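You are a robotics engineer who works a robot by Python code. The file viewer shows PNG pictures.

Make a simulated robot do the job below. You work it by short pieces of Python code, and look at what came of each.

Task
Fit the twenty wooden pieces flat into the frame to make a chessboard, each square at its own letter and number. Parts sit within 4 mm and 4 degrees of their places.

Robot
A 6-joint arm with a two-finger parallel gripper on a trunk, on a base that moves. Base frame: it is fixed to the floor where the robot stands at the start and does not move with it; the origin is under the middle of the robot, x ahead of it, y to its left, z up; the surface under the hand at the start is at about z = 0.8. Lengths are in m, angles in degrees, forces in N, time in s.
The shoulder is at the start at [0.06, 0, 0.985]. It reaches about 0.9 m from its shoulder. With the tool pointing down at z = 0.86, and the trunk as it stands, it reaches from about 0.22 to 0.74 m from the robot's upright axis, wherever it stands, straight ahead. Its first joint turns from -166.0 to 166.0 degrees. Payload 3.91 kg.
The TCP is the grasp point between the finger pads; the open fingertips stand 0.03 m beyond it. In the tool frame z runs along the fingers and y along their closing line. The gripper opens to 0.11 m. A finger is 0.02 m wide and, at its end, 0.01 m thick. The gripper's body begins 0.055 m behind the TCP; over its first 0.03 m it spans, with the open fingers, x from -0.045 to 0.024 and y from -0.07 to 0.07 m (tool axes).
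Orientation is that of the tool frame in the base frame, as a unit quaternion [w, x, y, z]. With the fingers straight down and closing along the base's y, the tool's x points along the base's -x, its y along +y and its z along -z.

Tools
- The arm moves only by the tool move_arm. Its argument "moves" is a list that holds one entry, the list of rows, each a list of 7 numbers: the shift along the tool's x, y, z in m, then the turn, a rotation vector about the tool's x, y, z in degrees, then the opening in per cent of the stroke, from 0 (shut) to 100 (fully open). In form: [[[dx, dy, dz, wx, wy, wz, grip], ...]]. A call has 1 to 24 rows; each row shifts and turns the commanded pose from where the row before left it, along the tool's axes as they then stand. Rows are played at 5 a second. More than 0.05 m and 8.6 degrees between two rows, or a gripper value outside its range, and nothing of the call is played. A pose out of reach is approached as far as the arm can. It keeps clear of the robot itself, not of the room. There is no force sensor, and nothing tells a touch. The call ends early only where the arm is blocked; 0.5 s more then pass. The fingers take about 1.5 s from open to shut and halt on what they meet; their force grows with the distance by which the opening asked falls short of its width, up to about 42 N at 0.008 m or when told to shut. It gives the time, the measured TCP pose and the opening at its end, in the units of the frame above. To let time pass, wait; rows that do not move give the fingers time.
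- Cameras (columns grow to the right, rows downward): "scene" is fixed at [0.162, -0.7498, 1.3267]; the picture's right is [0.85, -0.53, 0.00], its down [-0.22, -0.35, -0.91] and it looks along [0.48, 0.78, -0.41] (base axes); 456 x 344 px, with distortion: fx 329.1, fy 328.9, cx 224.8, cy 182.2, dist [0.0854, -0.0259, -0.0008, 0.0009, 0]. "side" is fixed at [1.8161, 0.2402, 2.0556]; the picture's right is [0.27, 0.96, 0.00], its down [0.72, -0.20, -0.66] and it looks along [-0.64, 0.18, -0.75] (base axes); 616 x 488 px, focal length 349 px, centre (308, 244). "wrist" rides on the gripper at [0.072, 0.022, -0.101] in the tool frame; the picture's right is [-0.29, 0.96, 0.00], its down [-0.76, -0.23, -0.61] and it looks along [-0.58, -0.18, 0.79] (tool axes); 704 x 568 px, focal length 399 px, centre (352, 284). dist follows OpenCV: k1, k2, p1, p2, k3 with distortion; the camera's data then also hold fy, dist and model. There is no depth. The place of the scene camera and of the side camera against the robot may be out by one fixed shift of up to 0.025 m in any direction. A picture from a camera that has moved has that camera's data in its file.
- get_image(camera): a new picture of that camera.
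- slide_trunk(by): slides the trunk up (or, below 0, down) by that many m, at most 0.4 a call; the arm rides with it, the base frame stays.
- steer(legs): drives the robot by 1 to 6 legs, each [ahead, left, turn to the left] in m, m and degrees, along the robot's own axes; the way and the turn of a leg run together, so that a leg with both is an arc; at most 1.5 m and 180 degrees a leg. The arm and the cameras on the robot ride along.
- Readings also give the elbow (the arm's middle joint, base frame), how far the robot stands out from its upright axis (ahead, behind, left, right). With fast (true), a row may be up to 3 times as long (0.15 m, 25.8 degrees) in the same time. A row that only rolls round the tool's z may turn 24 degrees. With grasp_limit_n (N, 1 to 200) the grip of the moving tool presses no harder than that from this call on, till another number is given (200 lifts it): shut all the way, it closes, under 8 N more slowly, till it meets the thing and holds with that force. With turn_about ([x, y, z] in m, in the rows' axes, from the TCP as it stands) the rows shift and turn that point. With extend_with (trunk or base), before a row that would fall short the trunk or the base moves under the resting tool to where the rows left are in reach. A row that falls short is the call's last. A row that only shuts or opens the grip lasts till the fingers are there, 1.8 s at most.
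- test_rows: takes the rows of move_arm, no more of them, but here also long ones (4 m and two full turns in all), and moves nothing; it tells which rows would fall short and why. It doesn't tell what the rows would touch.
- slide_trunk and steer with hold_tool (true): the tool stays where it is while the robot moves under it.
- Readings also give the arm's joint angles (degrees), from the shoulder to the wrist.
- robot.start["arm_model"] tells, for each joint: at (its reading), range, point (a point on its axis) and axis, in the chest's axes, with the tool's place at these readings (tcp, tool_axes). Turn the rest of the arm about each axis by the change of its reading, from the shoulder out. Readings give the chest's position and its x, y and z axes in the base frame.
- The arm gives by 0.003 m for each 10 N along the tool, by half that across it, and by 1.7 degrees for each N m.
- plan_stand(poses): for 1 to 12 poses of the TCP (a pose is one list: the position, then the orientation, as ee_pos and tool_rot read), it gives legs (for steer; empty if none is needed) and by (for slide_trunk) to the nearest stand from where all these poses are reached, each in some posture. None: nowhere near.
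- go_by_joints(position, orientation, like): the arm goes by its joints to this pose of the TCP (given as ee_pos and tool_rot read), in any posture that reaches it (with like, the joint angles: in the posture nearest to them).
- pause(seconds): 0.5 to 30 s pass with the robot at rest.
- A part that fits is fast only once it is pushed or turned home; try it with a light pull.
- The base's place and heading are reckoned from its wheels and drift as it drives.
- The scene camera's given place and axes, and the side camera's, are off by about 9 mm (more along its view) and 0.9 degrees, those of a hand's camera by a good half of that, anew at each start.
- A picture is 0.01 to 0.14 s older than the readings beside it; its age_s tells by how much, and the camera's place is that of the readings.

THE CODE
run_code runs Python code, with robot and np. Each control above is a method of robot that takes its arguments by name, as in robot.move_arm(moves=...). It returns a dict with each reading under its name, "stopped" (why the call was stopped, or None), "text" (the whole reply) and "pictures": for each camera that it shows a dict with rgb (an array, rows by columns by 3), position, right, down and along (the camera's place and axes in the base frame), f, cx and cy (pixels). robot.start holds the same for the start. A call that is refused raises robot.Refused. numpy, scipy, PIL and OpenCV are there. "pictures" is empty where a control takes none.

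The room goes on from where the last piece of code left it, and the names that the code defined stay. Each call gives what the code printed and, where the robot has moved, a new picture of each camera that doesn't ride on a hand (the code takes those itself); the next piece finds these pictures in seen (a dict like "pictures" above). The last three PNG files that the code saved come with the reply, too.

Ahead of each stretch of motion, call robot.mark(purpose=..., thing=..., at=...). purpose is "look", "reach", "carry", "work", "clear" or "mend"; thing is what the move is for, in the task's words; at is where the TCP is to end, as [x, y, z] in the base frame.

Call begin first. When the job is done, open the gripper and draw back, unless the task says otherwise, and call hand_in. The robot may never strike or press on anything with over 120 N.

Request:
begin()

```text
The code runs in /workdir/runs/start0.
time: 0.0
ee_pos: [0.4414, 0.0253, 1.0862]
tool_rot: [-0.001, 0.0, 1.0, 0.0]
grip_width: 0.1098
joint angles: [-3.6, 12.5, 0.0, 81.7, 0.0, 85.8, 3.6]
elbow: [0.109, 0.0051, 1.3462]
trunk travel left (down, up): [-0.425, 0.165]
robot x, y, heading: [-0.0016, -0.0008, 0.1]
stands out: [0.487, 0.296, 0.296, 0.296]
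chest position: [-0.0001, 0.0001, 0.9843]
chest axes: [[1.0, 0.0, -0.0004], [0.0, 1.0, -0.0005], [0.0004, 0.0005, 1.0]]
at 0 s; pictures: scene, side
```

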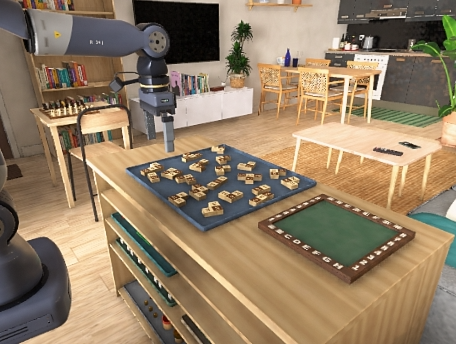

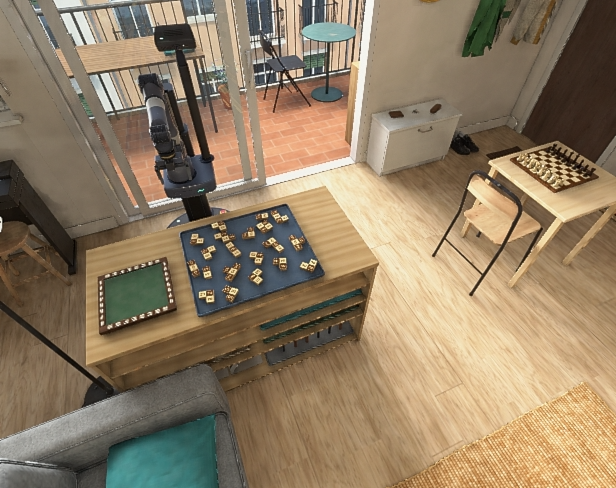

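```python
from PIL import Image
import cv2, json
print({k:v for k,v in robot.start.items() if k!='pictures'})
for c in ['wrist','scene','side']:
    r=robot.get_image(camera=c)
    p=r['pictures'][c]
    print({k:v for k,v in p.items() if k!='rgb'})
    im=Image.fromarray(p['rgb'])
    if c=='wrist': im=im.resize((1408,1136),Image.LANCZOS); w0=p
    if c=='scene': im=im.crop((100,120,440,300)).resize((1700,900),Image.LANCZOS); sc0=p
    if c=='side': im=im.crop((80,180,380,350)).resize((1500,850),Image.LANCZOS); sd0=p
    im.save(c+'.png')
print(r['text'])
```

```text
{'stopped': None, 'text': 'time: 0.0\nee_pos: [0.4414, 0.0253, 1.0862]\ntool_rot: [-0.001, 0.0, 1.0, 0.0]\ngrip_width: 0.1098\njoint angles: [-3.6, 12.5, 0.0, 81.7, 0.0, 85.8, 3.6]\nelbow: [0.109, 0.0051, 1.3462]\ntrunk travel left (down, up): [-0.425, 0.165]\nrobot x, y, heading: [-0.0016, -0.0008, 0.1]\nstands out: [0.487, 0.296, 0.296, 0.296]\nchest position: [-0.0001, 0.0001, 0.9843]\nchest axes: [[1.0, 0.0, -0.0004], [0.0, 1.0, -0.0005], [0.0004, 0.0005, 1.0]]', 'time': 0.0, 'ee_pos': [0.4414, 0.0253, 1.0862], 'tool_rot': [-0.001, 0.0, 1.0, 0.0], 'grip_width': 0.1098, 'joint angles': [-3.6, 12.5, 0.0, 81.7, 0.0, 85.8, 3.6], 'elbow': [0.109, 0.0051, 1.3462], 'trunk travel left (down, up)': [-0.425, 0.165], 'robot x, y, heading': [-0.0016, -0.0008, 0.1], 'stands out': [0.487, 0.296, 0.296, 0.296], 'chest position': [-0.0001, 0.0001, 0.9843], 'chest axes': [[1.0, 0.0, -0.0004], [0.0, 1.0, -0.0005], [0.0004, 0.0005, 1.0]], 'arm_model': {'at': [-3.63, 12.52, 0.0, 81.69, 0.0, 85.79, 3.63], 'range': [[-164.0, 164.0], [-84.0, 118.0], [0.0, 0.0], [2.0, 152.0], [-164.0, 164.0], [-115.0, 115.0], [-172.0, 172.0]], 'point': [[0.0597, -0.0004, -0.1654], [0.0596, -0.0005, 0.0002], [0.0832, 0.001, 0.1068], [0.109, 0.0025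, 0.3621], [0.2138, 0.0091, 0.3243], [0.4412, 0.0236, 0.3076], [0.4412, 0.0236, 0.2376]], 'axis': [[0.0004, 0.0005, -1.0], [-0.0633, 0.998, 0.0005], [0.0, 0.0, 0.0], [-0.0633, 0.998, 0.0005], [0.9953, 0.0631, -0.073], [-0.0633, 0.998, 0.0004], [0.0004, 0.0004, -1.0]], 'slides': [False, False, False, False, False, False, False], 'tcp': [0.4413, 0.0237, 0.1026], 'tool_axes': [[-1.0, 0.0001, -0.0004], [0.0001, 1.0, 0.0004], [0.0004, 0.0004, -1.0]]}}
{'position': array([0.3697, 0.0465, 1.1872]), 'right': array([ 2.897e-01,  9.571e-01, -8.000e-04]), 'down': array([ 0.7599, -0.2294,  0.6083]), 'along': array([ 0.582 , -0.1769, -0.7938]), 'f': 398.6, 'cx': 352.0, 'cy': 284.0, 'age_s': 0.051}
{'position': array([ 0.162 , -0.7498,  1.3267]), 'right': array([ 0.8498, -0.5271,  0.    ]), 'down': array([-0.2151, -0.3468, -0.9129]), 'along': array([ 0.4812,  0.7758, -0.4081]), 'f': 329.1, 'cx': 224.8, 'cy': 182.2, 'fy': 328.9, 'dist': array([ 0.0854, -0.0259, -0.0008,  0.0009,  0.    ]), 'model': 'radial', 'age_s': 0.027}
{'position': array([1.8161, 0.2402, 2.0556]), 'right': array([0.2705, 0.9627, 0.    ]), 'down': array([ 0.7232, -0.2032, -0.66  ]), 'along': array([-0.6354,  0.1785, -0.7513]), 'f': 349.3, 'cx': 308.0, 'cy': 244.0, 'age_s': 0.049}
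taken
at 0 s; pictures: wrist.png, scene.png, side.png
```

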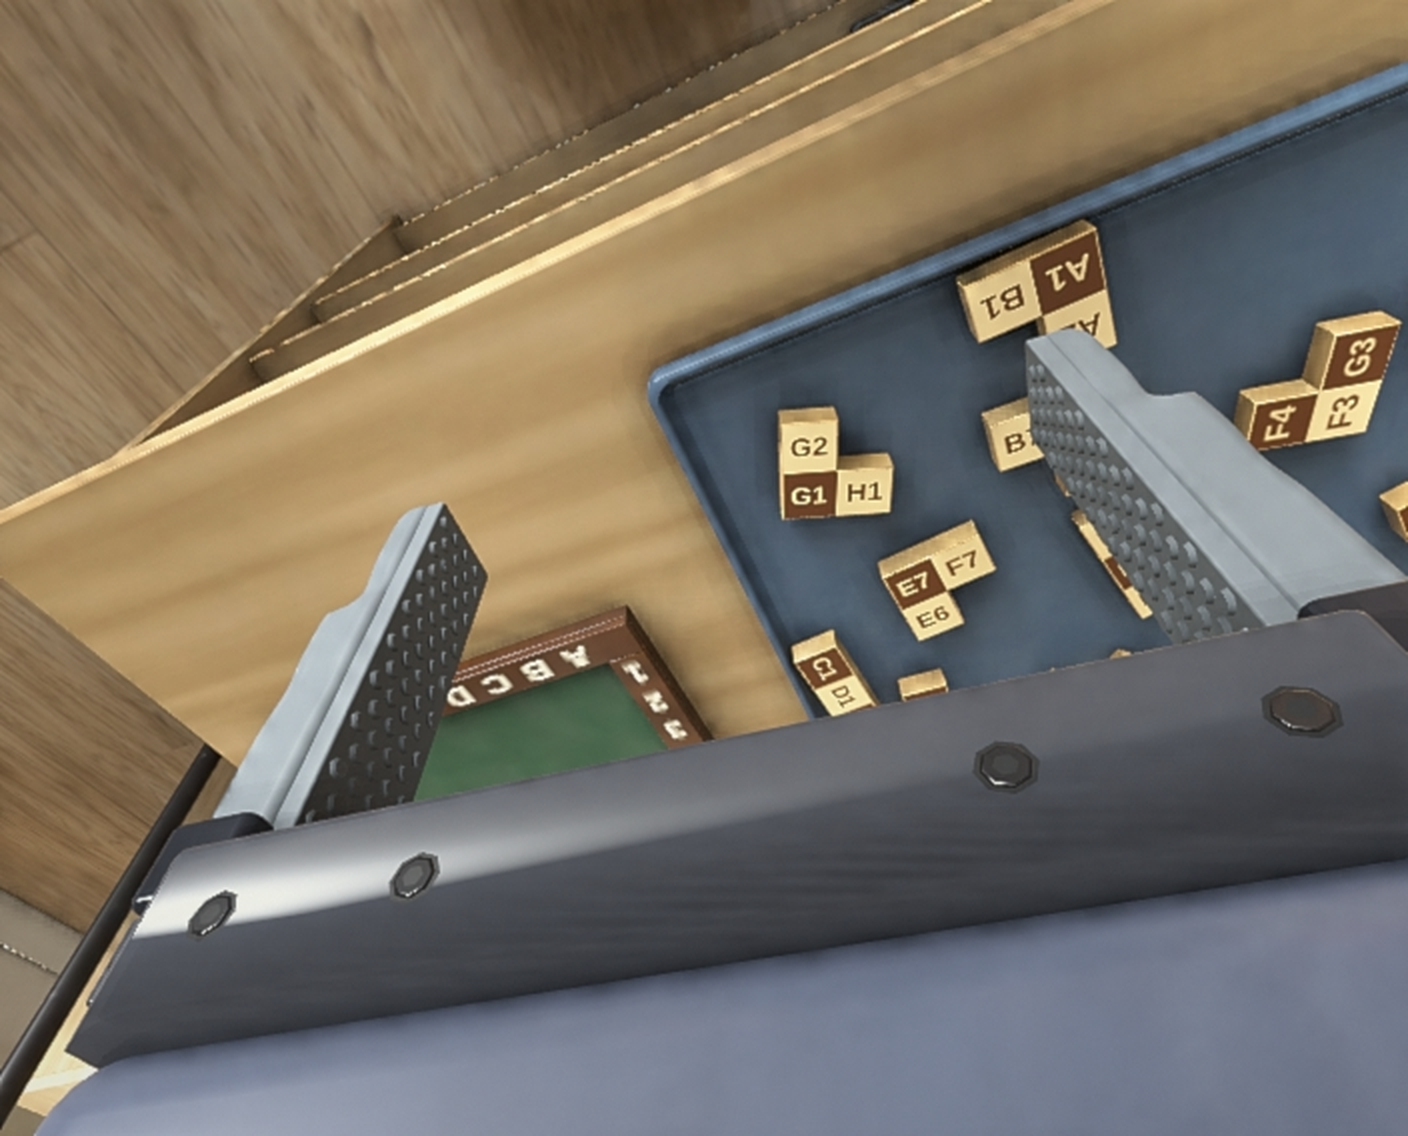

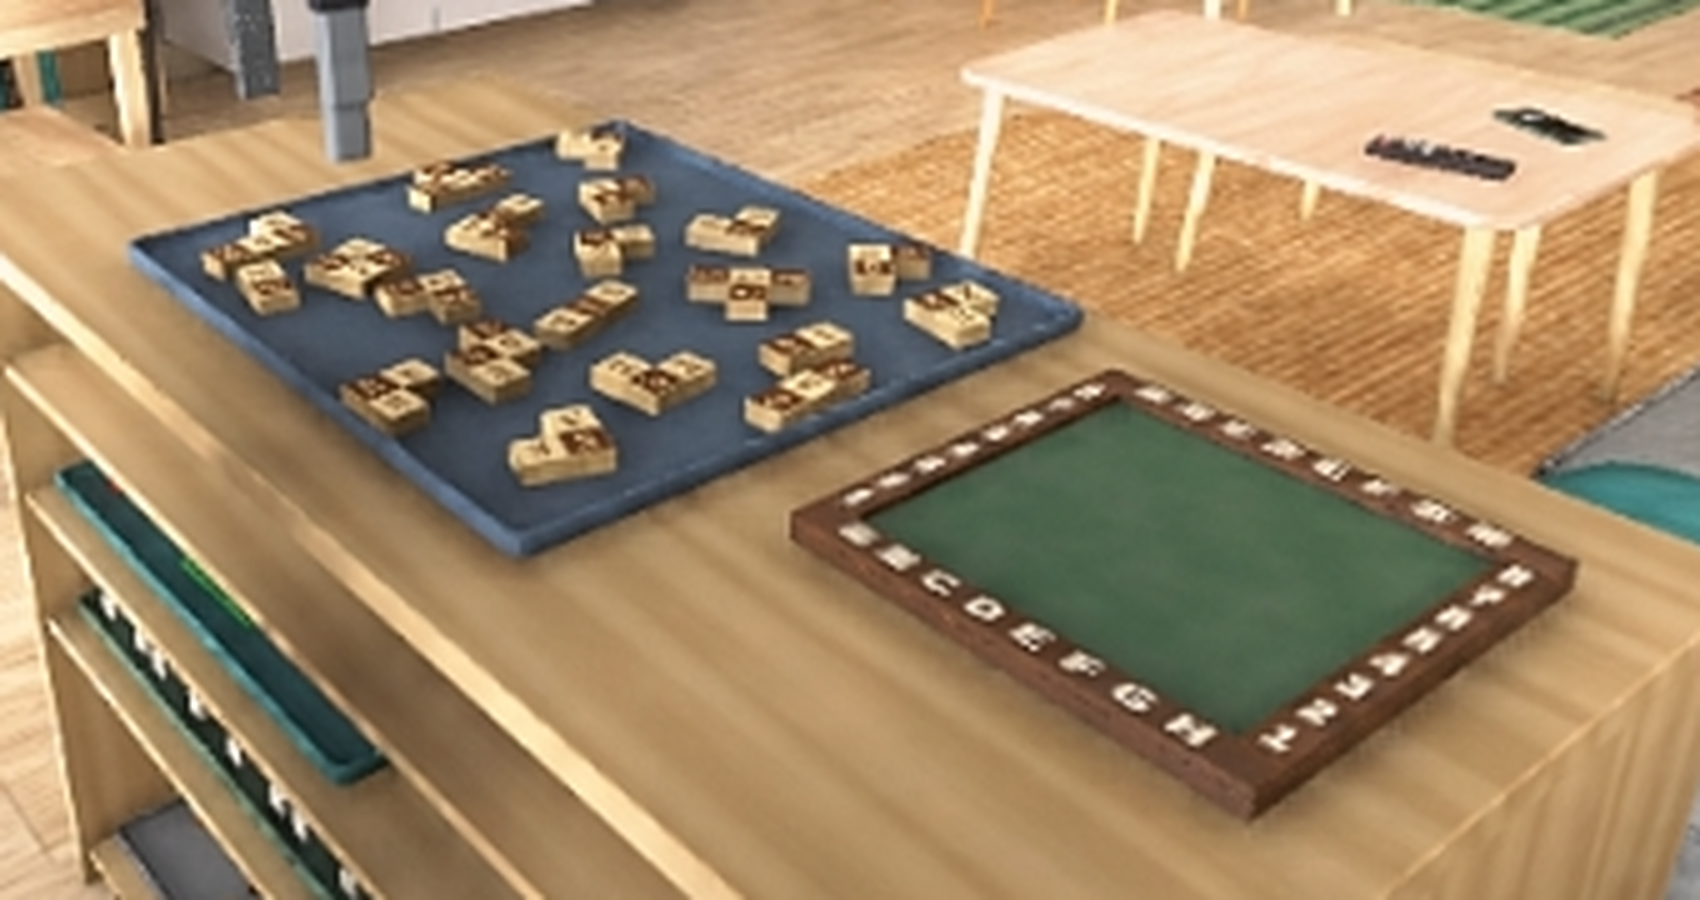

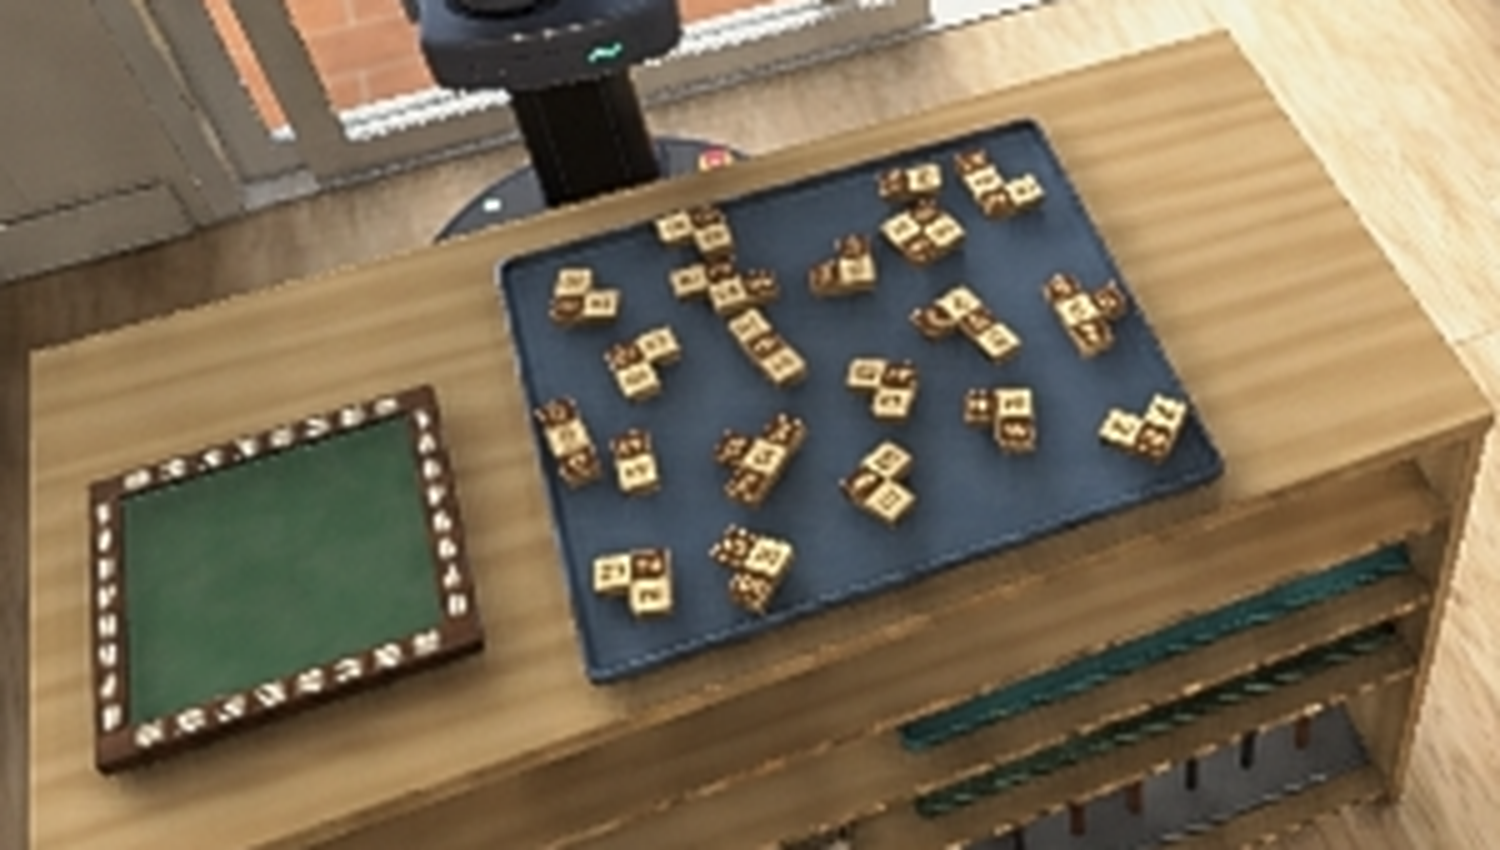

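```python
from scipy.spatial.transform import Rotation as Rot
def camR(p): return np.array([p['right'],p['down'],p['along']]).T
def proj(p,X):
    X=np.asarray(X,float); sh=X.shape[:-1]
    Y=(X.reshape(-1,3)-p['position'])@camR(p)
    x=Y[:,0]/Y[:,2]; y=Y[:,1]/Y[:,2]
    if 'dist' in p:
        k1,k2,p1,p2,k3=p['dist']; r2=x*x+y*y; s=1+k1*r2+k2*r2**2+k3*r2**3
        x,y=x*s+2*p1*x*y+p2*(r2+2*x*x), y*s+p1*(r2+2*y*y)+2*p2*x*y
    uv=np.stack([p['f']*x+p['cx'],p.get('fy',p['f'])*y+p['cy']],-1)
    uv[Y[:,2]<=0]=-1e4
    return uv.reshape(sh+(2,))
def ray(p,uv):
    uv=np.asarray(uv,float).reshape(-1,2)
    K=np.array([[p['f'],0,p['cx']],[0,p.get('fy',p['f']),p['cy']],[0,0,1]])
    n=cv2.undistortPoints(uv[:,None,:],K,np.array(p.get('dist',np.zeros(5))))[:,0,:]
    return np.c_[n,np.ones(len(n))]@camR(p).T
def back(p,uv,z):
    d=ray(p,uv); t=(z-p['position'][2])/d[:,2]
    return p['position']+d*t[:,None]
# top view: image up = +x, image right = -y
def ortho(p,z,x0,x1,y0,y1,res=0.0005,interp=cv2.INTER_CUBIC):
    xs=x1-(np.arange(int(round((x1-x0)/res))))*res; ys=y1-(np.arange(int(round((y1-y0)/res))))*res
    X,Y=np.meshgrid(xs,ys,indexing='ij')
    uv=proj(p,np.stack([X,Y,np.full_like(X,z)],-1)).astype(np.float32)
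    return cv2.remap(p['rgb'],uv[...,0],uv[...,1],interp)
def grid(im,x0,x1,y0,y1,res,step=0.05):
    im=im.copy()
    for x in np.arange(np.ceil(x0/step)*step,x1,step):
        r=int(round((x1-x)/res)); cv2.line(im,(0,r),(12,r),(255,255,0),1); cv2.putText(im,'%.2f'%x,(14,r+4),0,0.4,(255,255,0),1)
    for y in np.arange(np.ceil(y0/step)*step,y1,step):
        c=int(round((y1-y)/res)); cv2.line(im,(c,0),(c,12),(255,255,0),1); cv2.putText(im,'%.2f'%y,(c-14,24),0,0.4,(255,255,0),1)
    return im
B=(0.35,0.95,-0.5,0.6)
for n,p in [('o_side',sd0),('o_scene',sc0),('o_wrist',w0)]:
    Image.fromarray(grid(ortho(p,0.815,*B,res=0.0008),*B,0.0008)).save(n+'.png')
```

```text
at 0 s; pictures: o_side.png, o_scene.png, o_wrist.png
```

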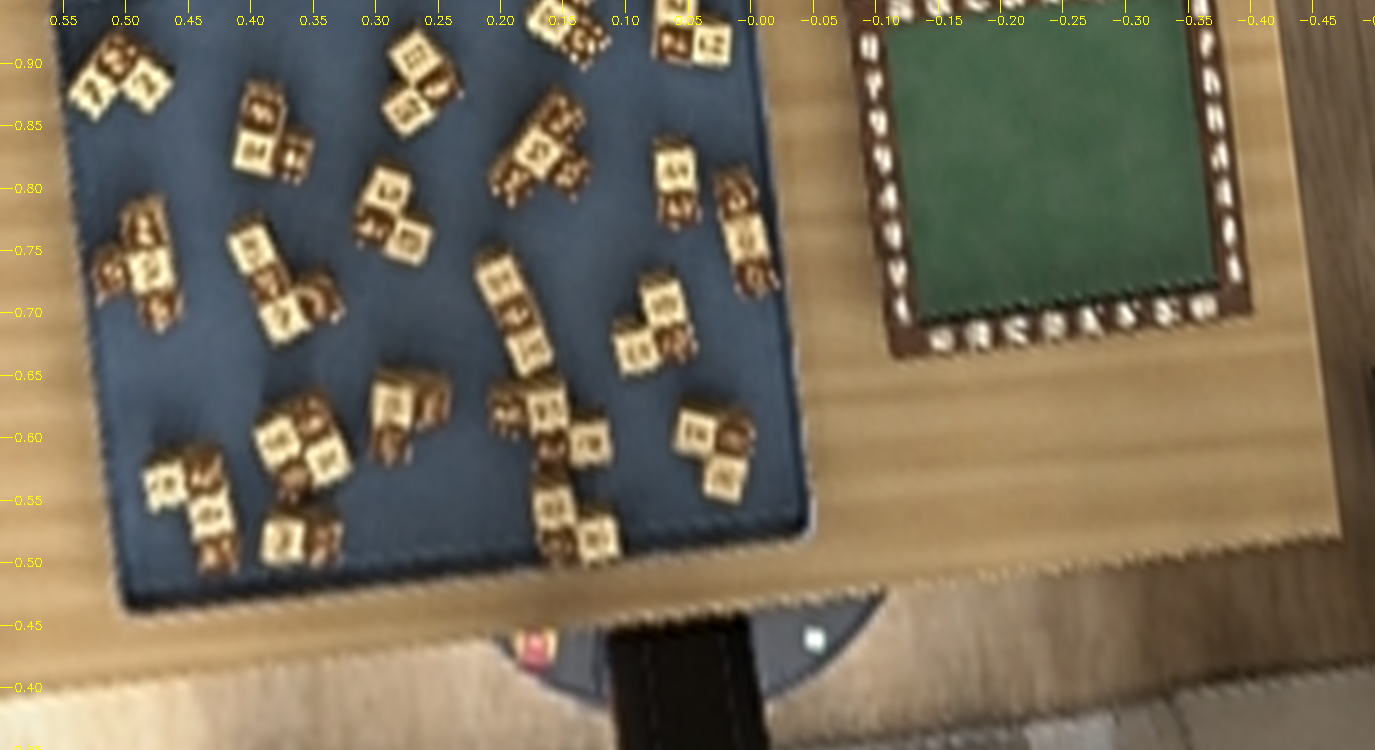

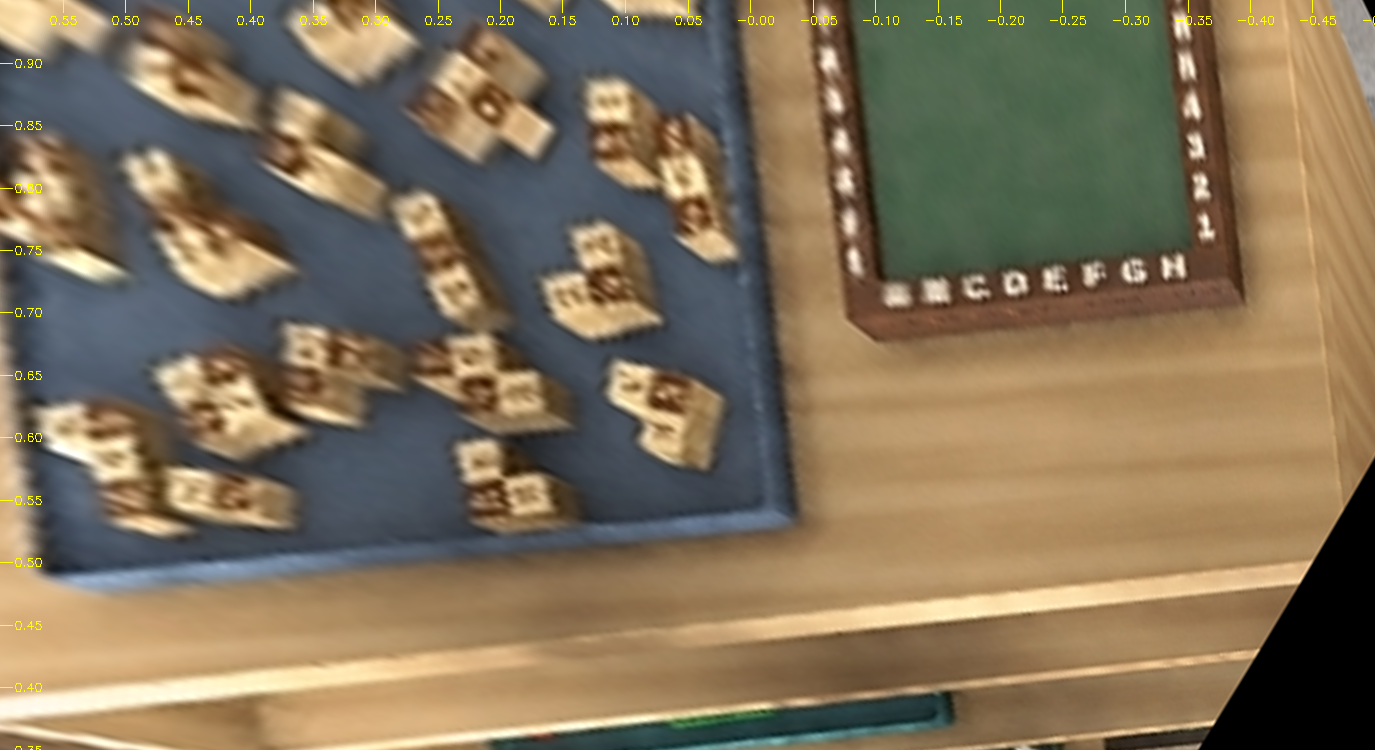

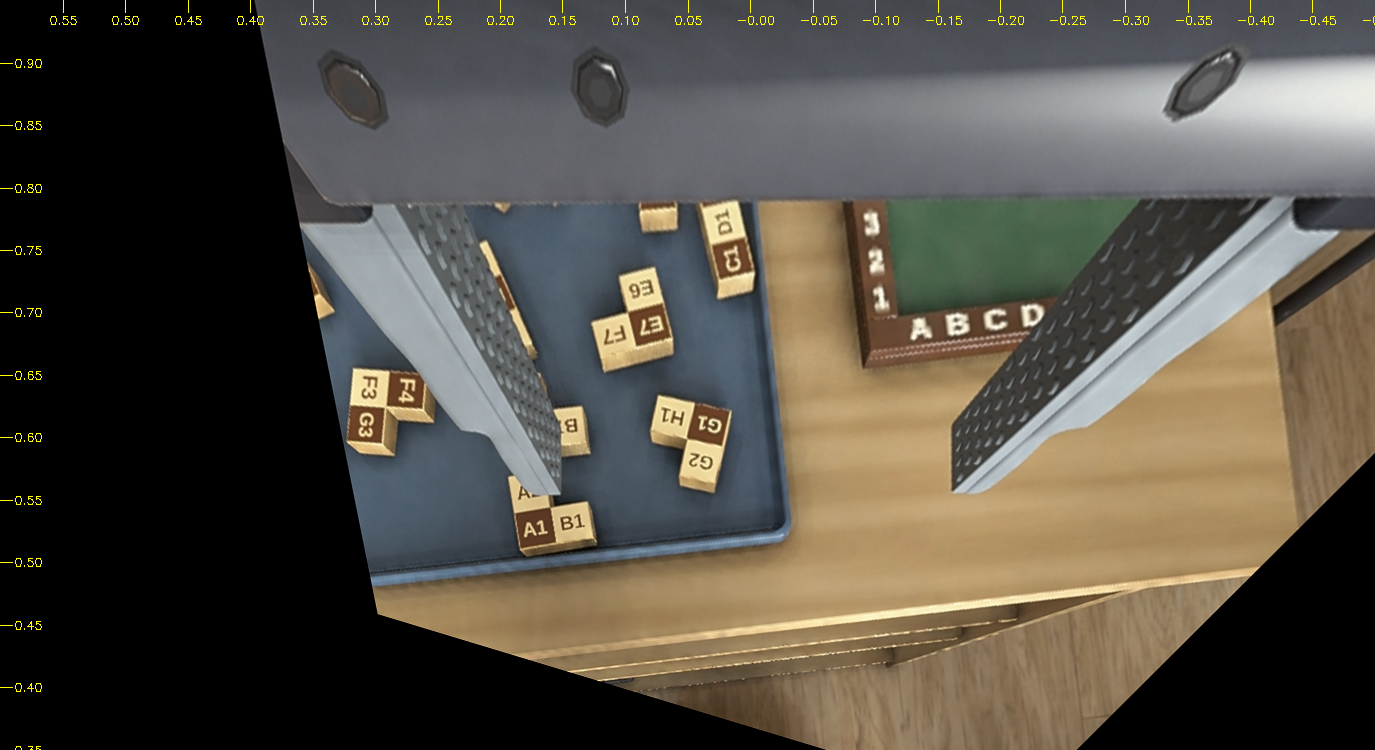

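```python
B=(0.35,1.15,-0.55,0.85)
for n,p in [('o_side',sd0),('o_scene',sc0)]:
    Image.fromarray(grid(ortho(p,0.80,*B,res=0.001),*B,0.001)).save(n+'.png')
B=(-0.6,2.2,-1.4,1.8)
Image.fromarray(grid(ortho(sd0,0.0,*B,res=0.003),*B,0.003,0.2)).save('o_floor.png')
for P in [(0.7,0,0.85),(0.76,0,0.85),(0.8,0,0.85),(0.85,0,0.85),(0.9,0,0.85),(0.95,0.05,0.85),(0.93,-0.33,0.85),(0.9,0.5,0.85)]:
    r=robot.plan_stand(poses=[list(P)+[0,0,1,0]])
    print(P,r['text'])
```

```text
(0.7, 0, 0.85) legs: [[0.15, 0.0, 0.0]]
by: 0.0
(0.76, 0, 0.85) legs: [[0.15, 0.0, 0.0]]
by: 0.0
(0.8, 0, 0.85) legs: [[0.15, 0.0, 0.0]]
by: 0.0
(0.85, 0, 0.85) legs: [[0.15, 0.0, 0.0]]
by: 0.0
(0.9, 0, 0.85) legs: None
by: None
(0.95, 0.05, 0.85) legs: None
by: None
(0.93, -0.33, 0.85) legs: None
by: None
(0.9, 0.5, 0.85) legs: None
by: None
at 0 s; pictures: scene, side, o_side.png, o_scene.png, o_floor.png
```

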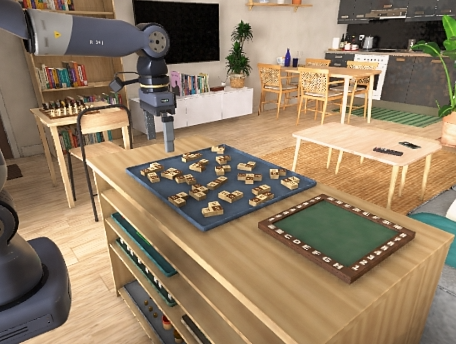

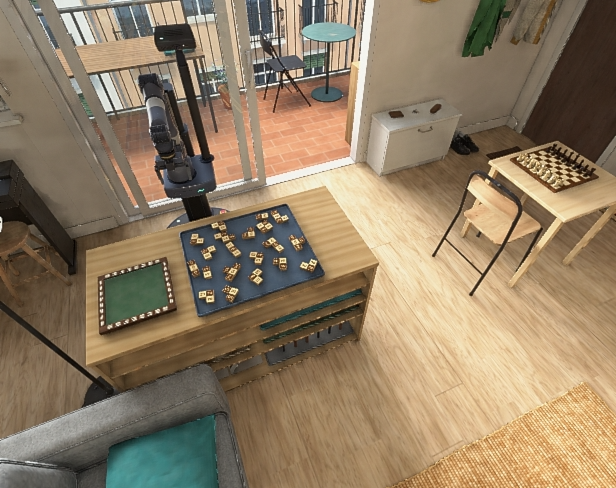

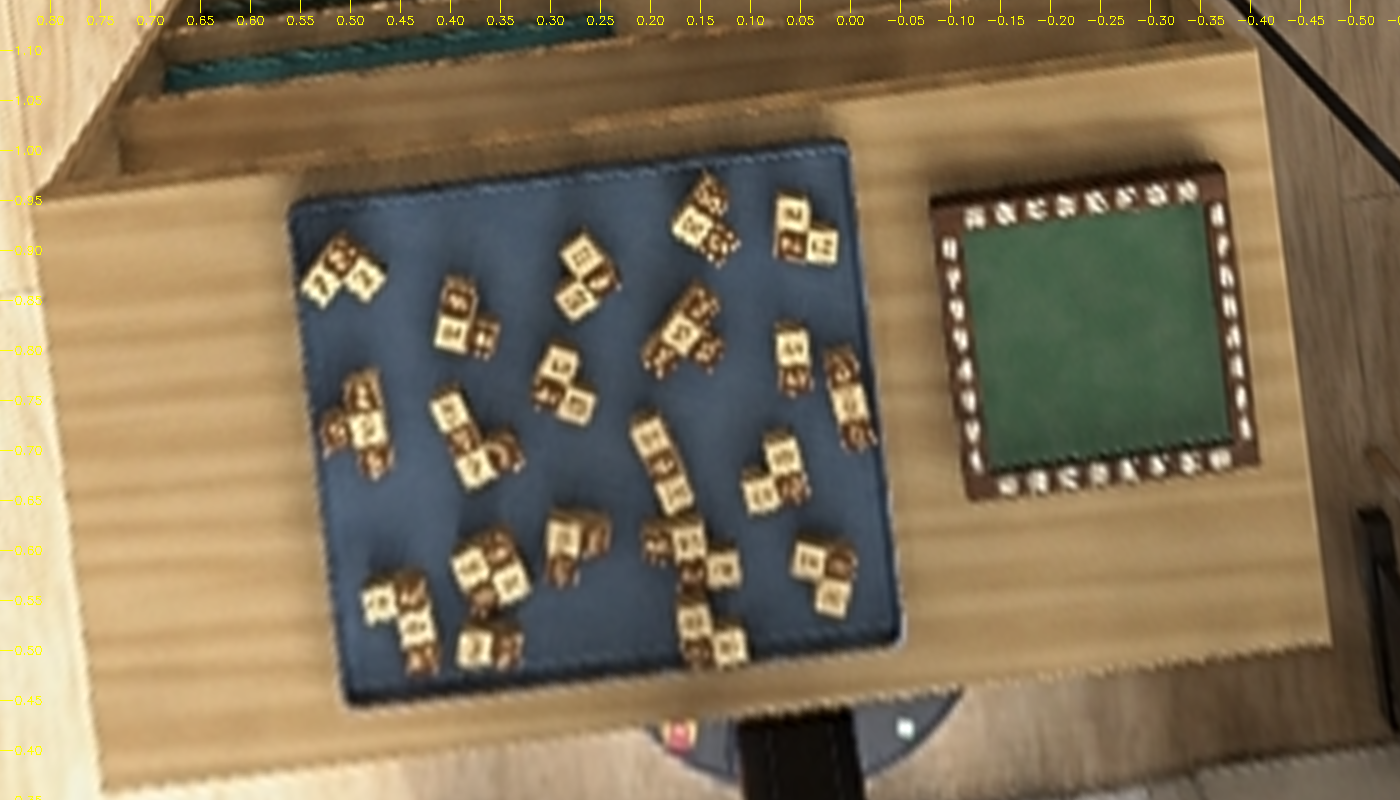

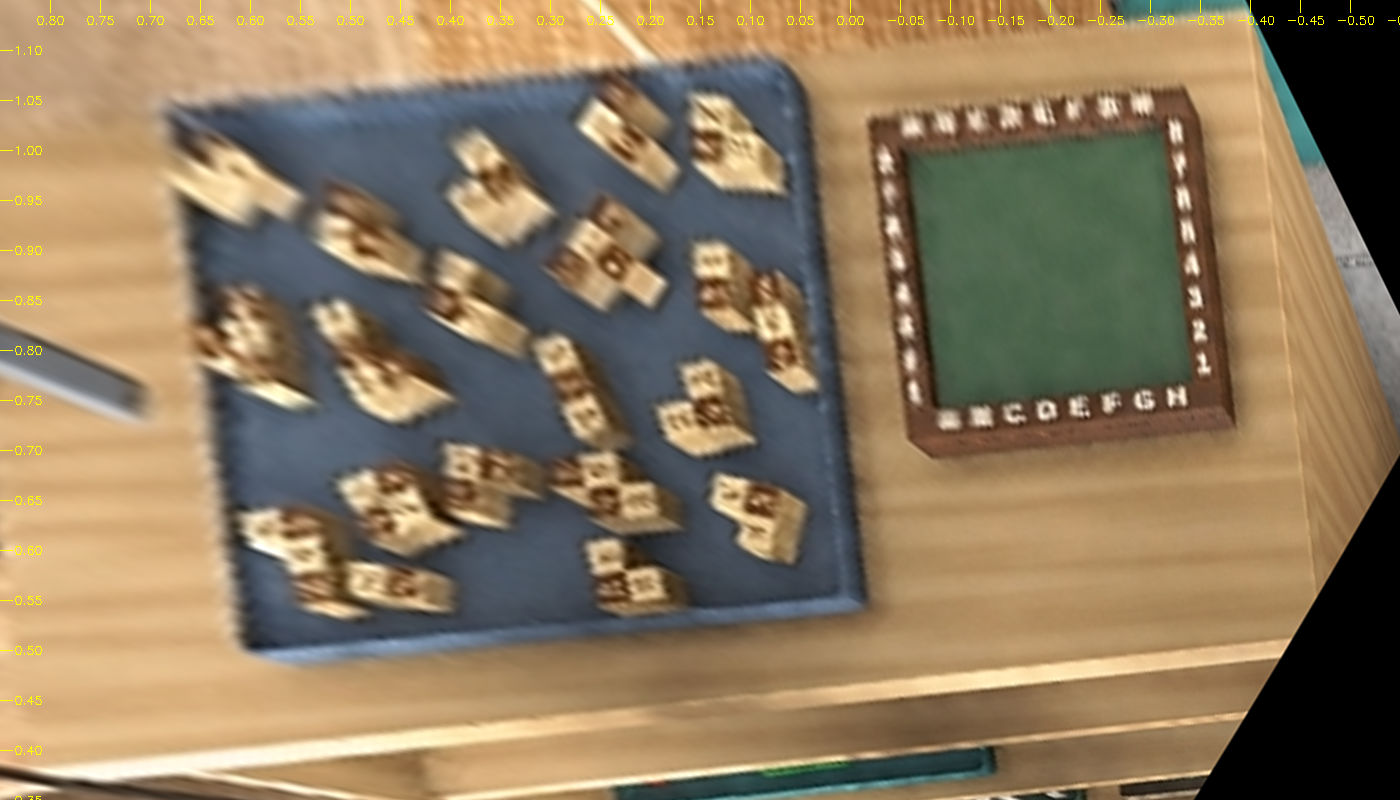

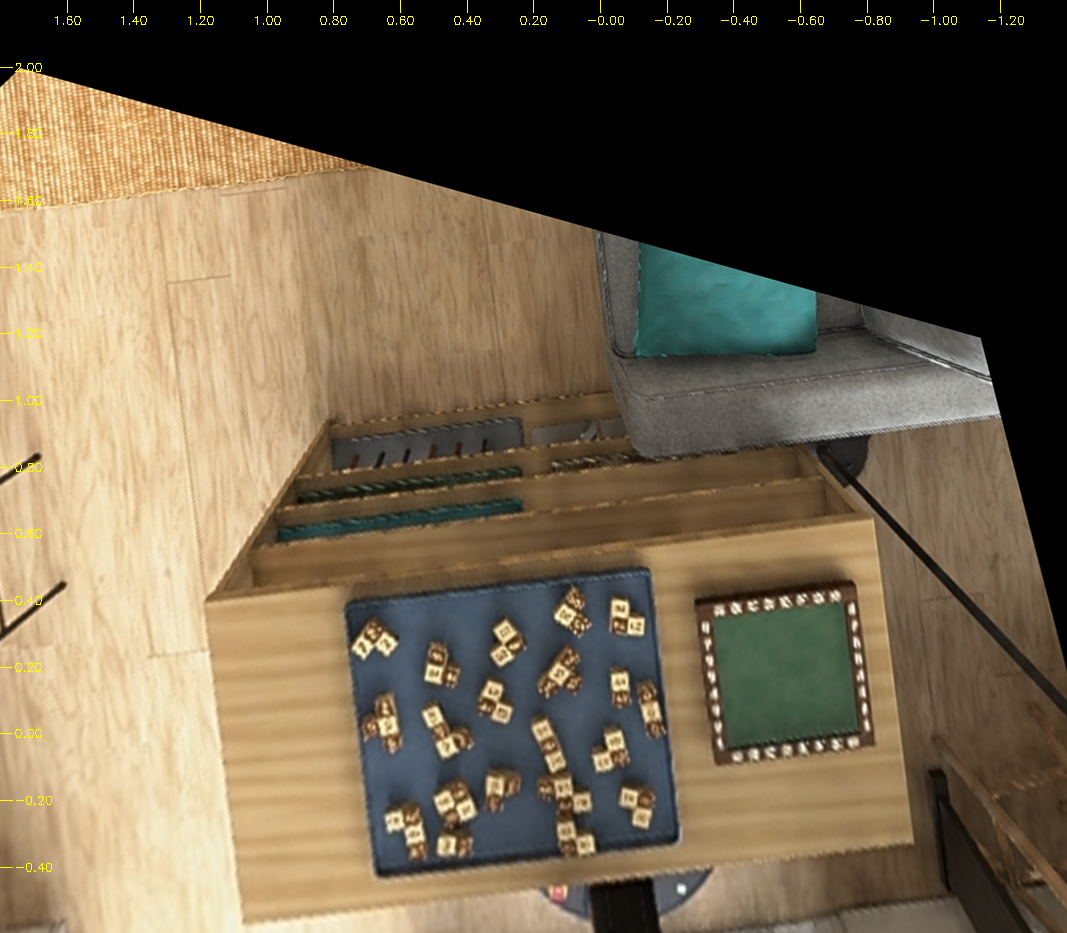

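```python
import time, os
print(os.cpu_count())
def q2R(q): return Rot.from_quat([q[1],q[2],q[3],q[0]]).as_matrix()
def R2q(R):
    q=Rot.from_matrix(R).as_quat(); return [float(q[3]),float(q[0]),float(q[1]),float(q[2])]
st=robot.start
P0=np.array(st['ee_pos']);R0=q2R(st['tool_rot'])
def onerow(P,R,P1,R1,g):
    return list(R.T@(np.array(P1)-P))+list(np.degrees(Rot.from_matrix(R.T@R1).as_rotvec()))+[g]
Rdown=np.diag([-1.,1,-1])
for z in [0.80,0.855]:
  for x in [0.73,0.74,0.745,0.75,0.755,0.76]:
    r=robot.test_rows(moves=[[onerow(P0,R0,[x,0,z],Rdown,100)]])
    print(z,x,r['text'][:300])
print({k:v for k,v in r.items() if k!='text'})
# table edge from wrist picture
pts=np.array([[0,510],[400,322],[700,180],[1050,8]])/2
print(back(w0,pts,0.80))
Image.fromarray(sc0['rgb']).crop((0,150,200,344)).resize((1000,970),Image.LANCZOS).save('base.png')
```

```text
2
0.8 0.73 every row is in reach
0.8 0.74 every row is in reach
0.8 0.745 every row is in reach
0.8 0.75 every row is in reach
0.8 0.755 every row is in reach
0.8 0.76 every row is in reach
0.855 0.73 every row is in reach
0.855 0.74 every row is in reach
0.855 0.745 every row is in reach
0.855 0.75 every row is in reach
0.855 0.755 every row is in reach
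0.855 0.76 would fall short: row 1 (row 1: joint 3 at its end (1 is at the shoulder); short by 0.007 m and 0.0 degrees; the last pose is in reach with the trunk moved by 0.1 m; with extend_with the robot looks for a place from which the rows are in reach)
{'stopped': None, 'would fall short': 'row 1 (row 1: joint 3 at its end (1 is at the shoulder); short by 0.007 m and 0.0 degrees; the last pose is in reach with the trunk moved by 0.1 m; with extend_with the robot looks for a place from which the rows are in reach)', 'pictures': {}}
[[ 0.49495899 -0.41841564  0.8       ]
 [ 0.46323902 -0.13939907  0.8       ]
 [ 0.44455676  0.02161203  0.8       ]
 [ 0.42483796  0.17318686  0.8       ]]
at 0 s; pictures: scene, side, base.png
```

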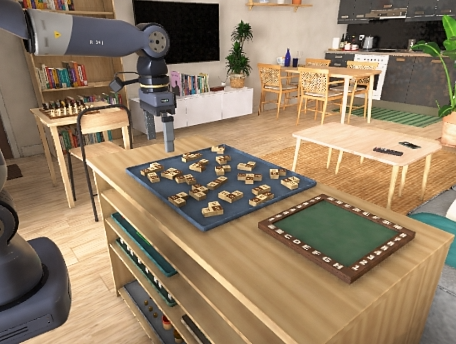

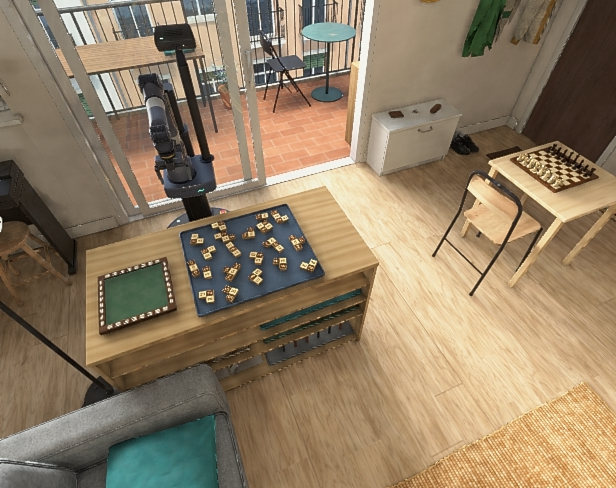

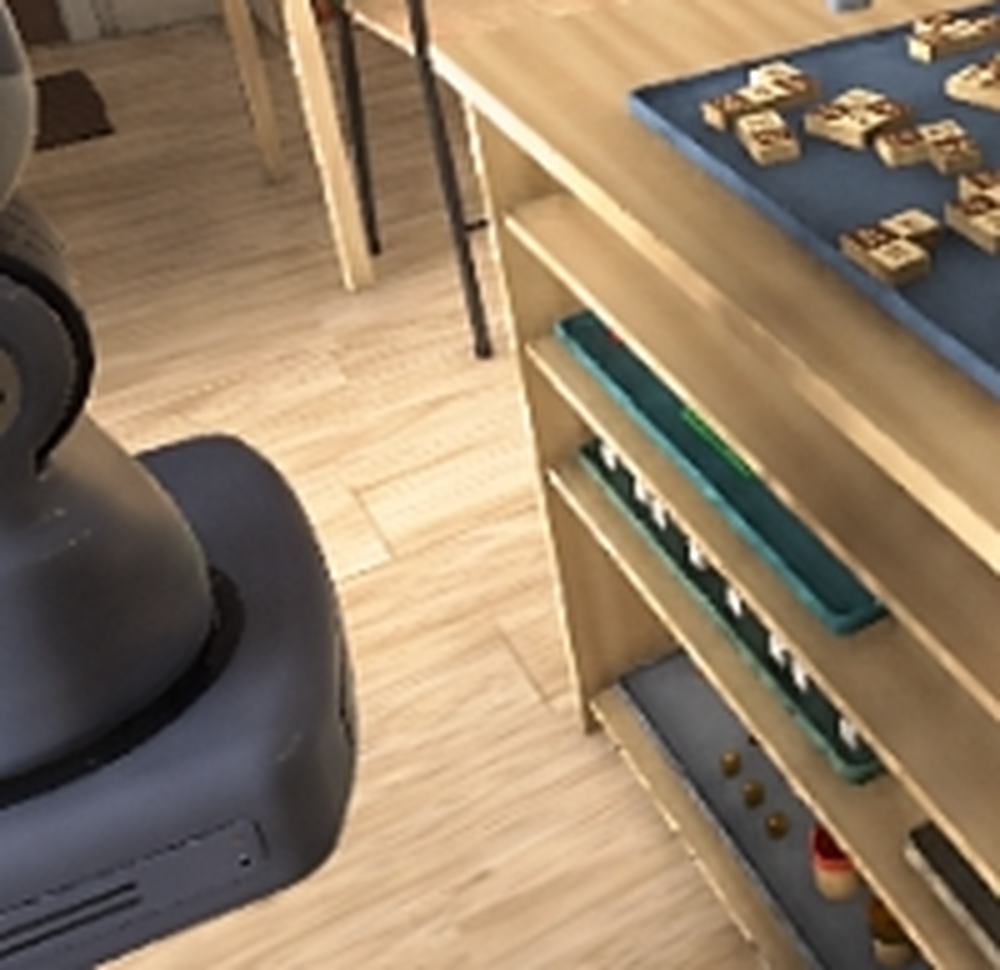

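```python
print(back(w0,[[395/2,215/2],[860/2,22/2]],0.0))
LOG=[]
S=dict(st)
def upd(r):
    global S
    for k,v in r.items():
        if k not in('pictures',): S[k]=v
    return r
SHOTS=[]
def shot(tag=''):
    r=robot.get_image(camera='wrist'); p=dict(r['pictures']['wrist'])
    p['tag']=tag; p['ee']=np.array(S['ee_pos']); p['q']=list(S['tool_rot']); p['grip']=S['grip_width']; p['base']=list(S['robot x, y, heading']); p['stand']=STAND
    p['joints']=list(S['joint angles'])
    p['id']=len(SHOTS); SHOTS.append(p); return p
STAND=0
w0.update(tag='start',ee=P0,q=st['tool_rot'],grip=st['grip_width'],stand=0,id=0,base=st['robot x, y, heading']); SHOTS.append(w0)
robot.mark(purpose='reach',thing='wooden pieces on the tray',at=[0.568,0.084,1.176])
r=upd(robot.slide_trunk(by=0.09)); print(r['text'])
p1=shot('trunk up')
r=upd(robot.steer(legs=[[0.130,0,6.7]])); print(r['text'])
STAND=1
p2=shot('stand1')
print({k:v for k,v in p2.items() if k!='rgb'})
Image.fromarray(p2['rgb']).resize((1408,1136),Image.LANCZOS).save('w.png')
B=(0.38,1.05,-0.45,0.65)
Image.fromarray(grid(ortho(p2,0.826,*B,res=0.0007),*B,0.0007)).save('o.png')
```

```text
[[ 0.51851459 -0.45201801  0.        ]
 [ 0.48565312  0.21077045  0.        ]]
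time: 1.6
ee_pos: [0.4423, 0.0241, 1.176]
tool_rot: [-0.001, 0.0, 1.0, -0.001]
grip_width: 0.1098
joint angles: [-3.6, 12.6, 0.0, 81.8, 0.0, 85.7, 3.6]
elbow: [0.1101, 0.0028, 1.4369]
trunk travel left (down, up): [-0.515, 0.075]
robot x, y, heading: [-0.0016, -0.0008, 0.1]
stands out: [0.487, 0.296, 0.296, 0.296]
chest position: [-0.0003, 0.0015, 1.0748]
chest axes: [[1.0, 0.0, -0.0004], [0.0, 1.0, -0.0005], [0.0004, 0.0005, 1.0]]
time: 3.0
ee_pos: [0.5621, 0.0842, 1.1774]
tool_rot: [0.0, -0.059, 0.998, -0.001]
grip_width: 0.1098
joint angles: [-3.6, 12.4, 0.0, 81.8, 0.0, 85.8, 3.6]
elbow: [0.2354, 0.0238, 1.4384]
trunk travel left (down, up): [-0.515, 0.075]
robot x, y, heading: [0.1262, 0.0093, 6.7]
stands out: [0.485, 0.296, 0.296, 0.296]
chest position: [0.1281, 0.0081, 1.0749]
chest axes: [[0.9931, 0.1174, 0.0004], [-0.1174, 0.9931, -0.0005], [-0.0004, 0.0004, 1.0]]
{'position': array([0.4867, 0.0971, 1.2775]), 'right': array([ 0.1742,  0.9847, -0.0013]), 'down': array([ 0.7807, -0.1372,  0.6096]), 'along': array([ 0.6002, -0.1072, -0.7927]), 'f': 398.6, 'cx': 352.0, 'cy': 284.0, 'age_s': 0.046, 'tag': 'stand1', 'ee': array([0.5621, 0.0842, 1.1774]), 'q': [0.0, -0.059, 0.998, -0.001], 'grip': 0.1098, 'base': [0.1262, 0.0093, 6.7], 'stand': 1, 'joints': [-3.6, 12.4, 0.0, 81.8, 0.0, 85.8, 3.6], 'id': 2}
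at 3 s; pictures: scene, side, w.png, o.png
```

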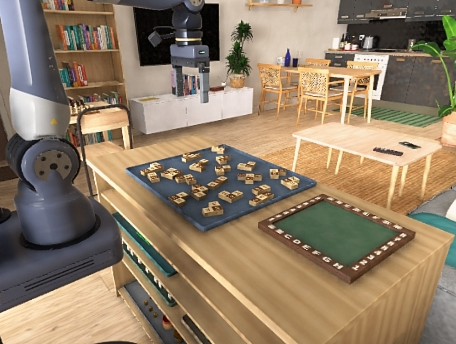

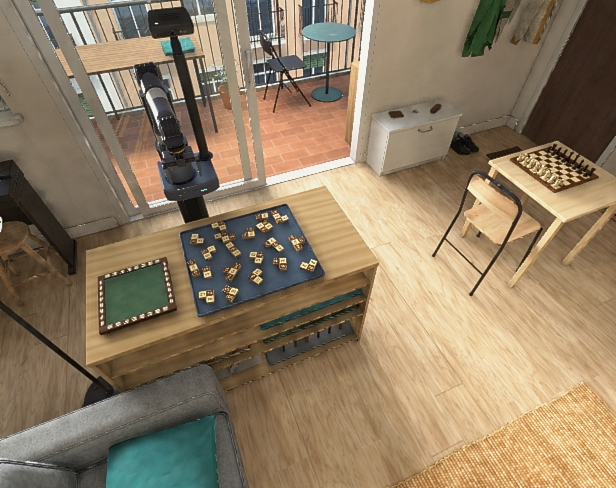

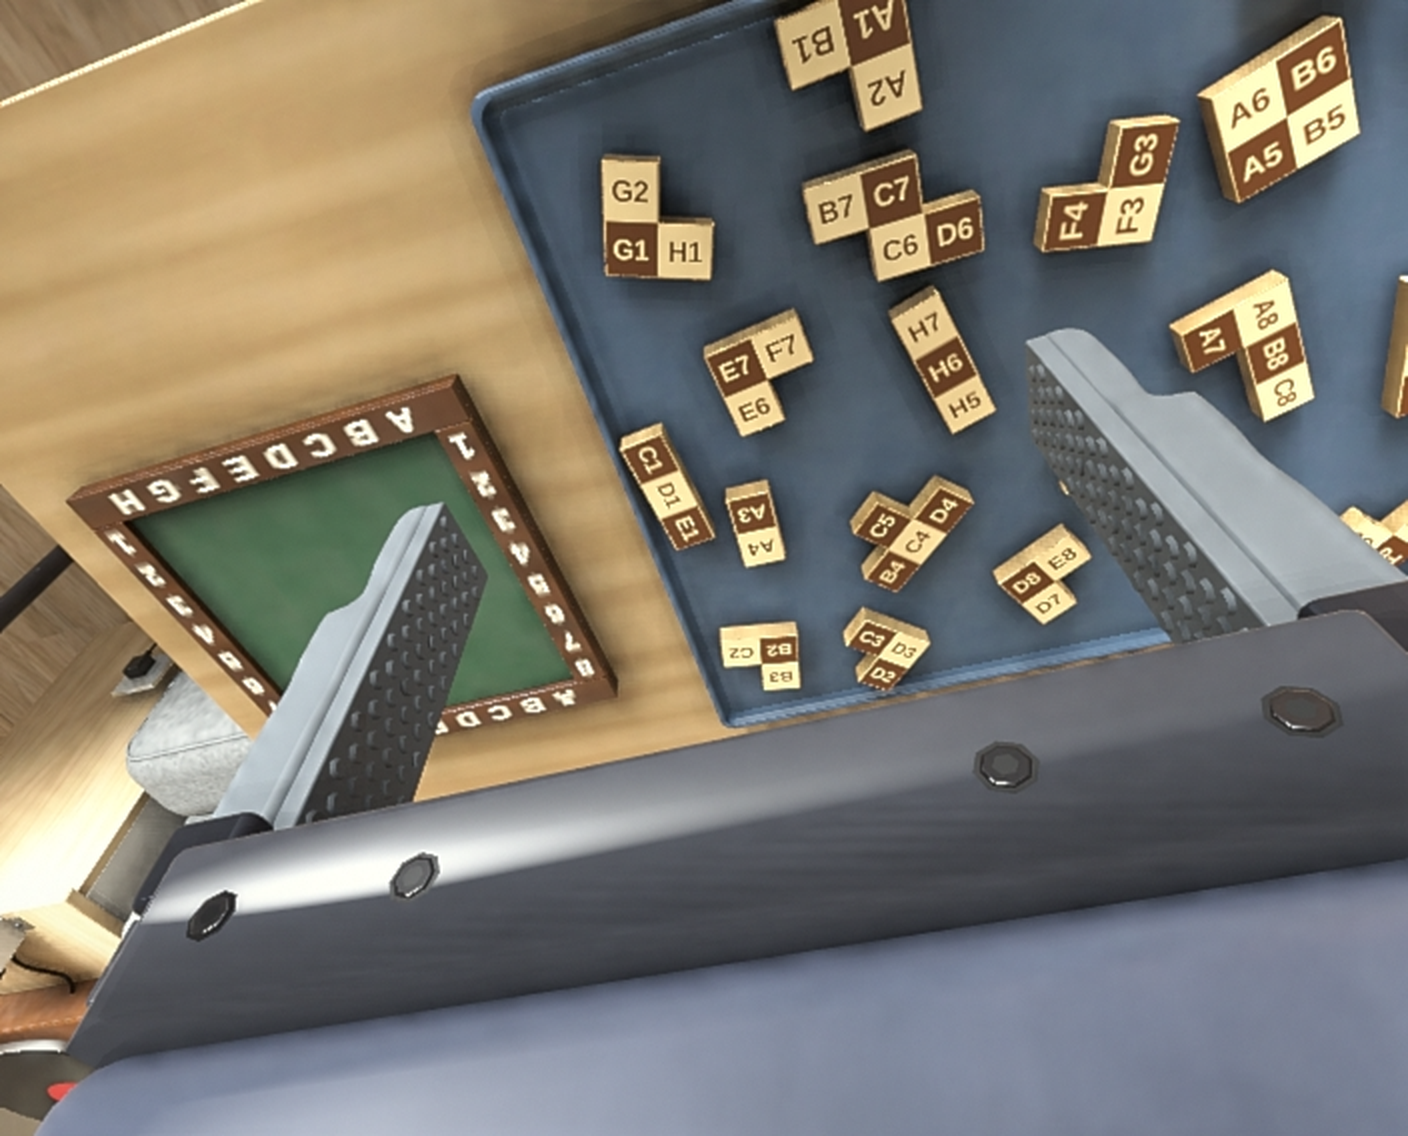

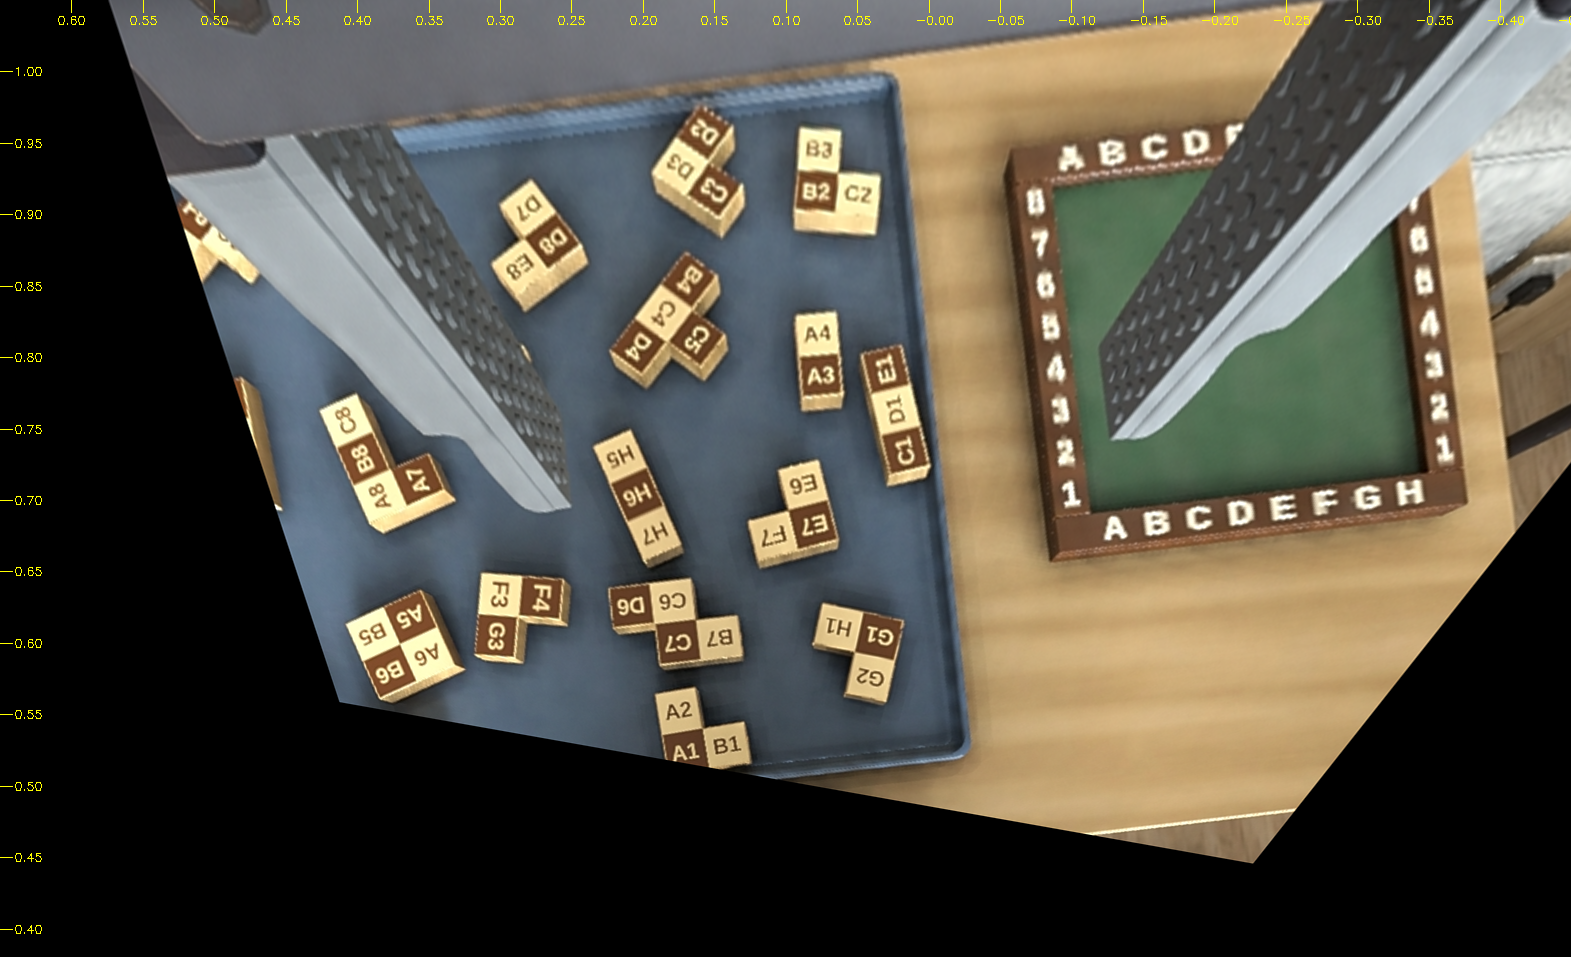

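```python
def zoom(p,box,s,name=None,interp=Image.BICUBIC):
    im=Image.fromarray(p['rgb'] if isinstance(p,dict) else p).crop(box); im=im.resize((im.width*s,im.height*s),interp)
    if name: im.save(name)
    return im
zoom(p2,(380,0,690,150),5,'z1.png')
zoom(p2,(20,175,330,375),5,'z2.png')
zoom(w0,(0,0,500,280),3,'z3.png')
for p in SHOTS:
    R=q2R(p['q']); print(R.T@(p['position']-p['ee']), (R.T@camR(p)).round(4).tolist())
```

```text
[ 0.07190186  0.0212     -0.1008564 ] [[-0.2897, -0.7587, -0.5836], [0.9571, -0.2294, -0.1769], [0.0002, -0.6098, 0.7926]]
[ 0.0733023  0.0210977 -0.101096 ] [[-0.2906, -0.7594, -0.5822], [0.9568, -0.232, -0.175], [-0.0022, -0.6079, 0.7941]]
[ 0.07336668  0.02149419 -0.10013446] [[-0.289, -0.759, -0.5835], [0.9573, -0.2294, -0.1756], [-0.0006, -0.6092, 0.793]]
at 3 s; pictures: z1.png, z2.png, z3.png
```

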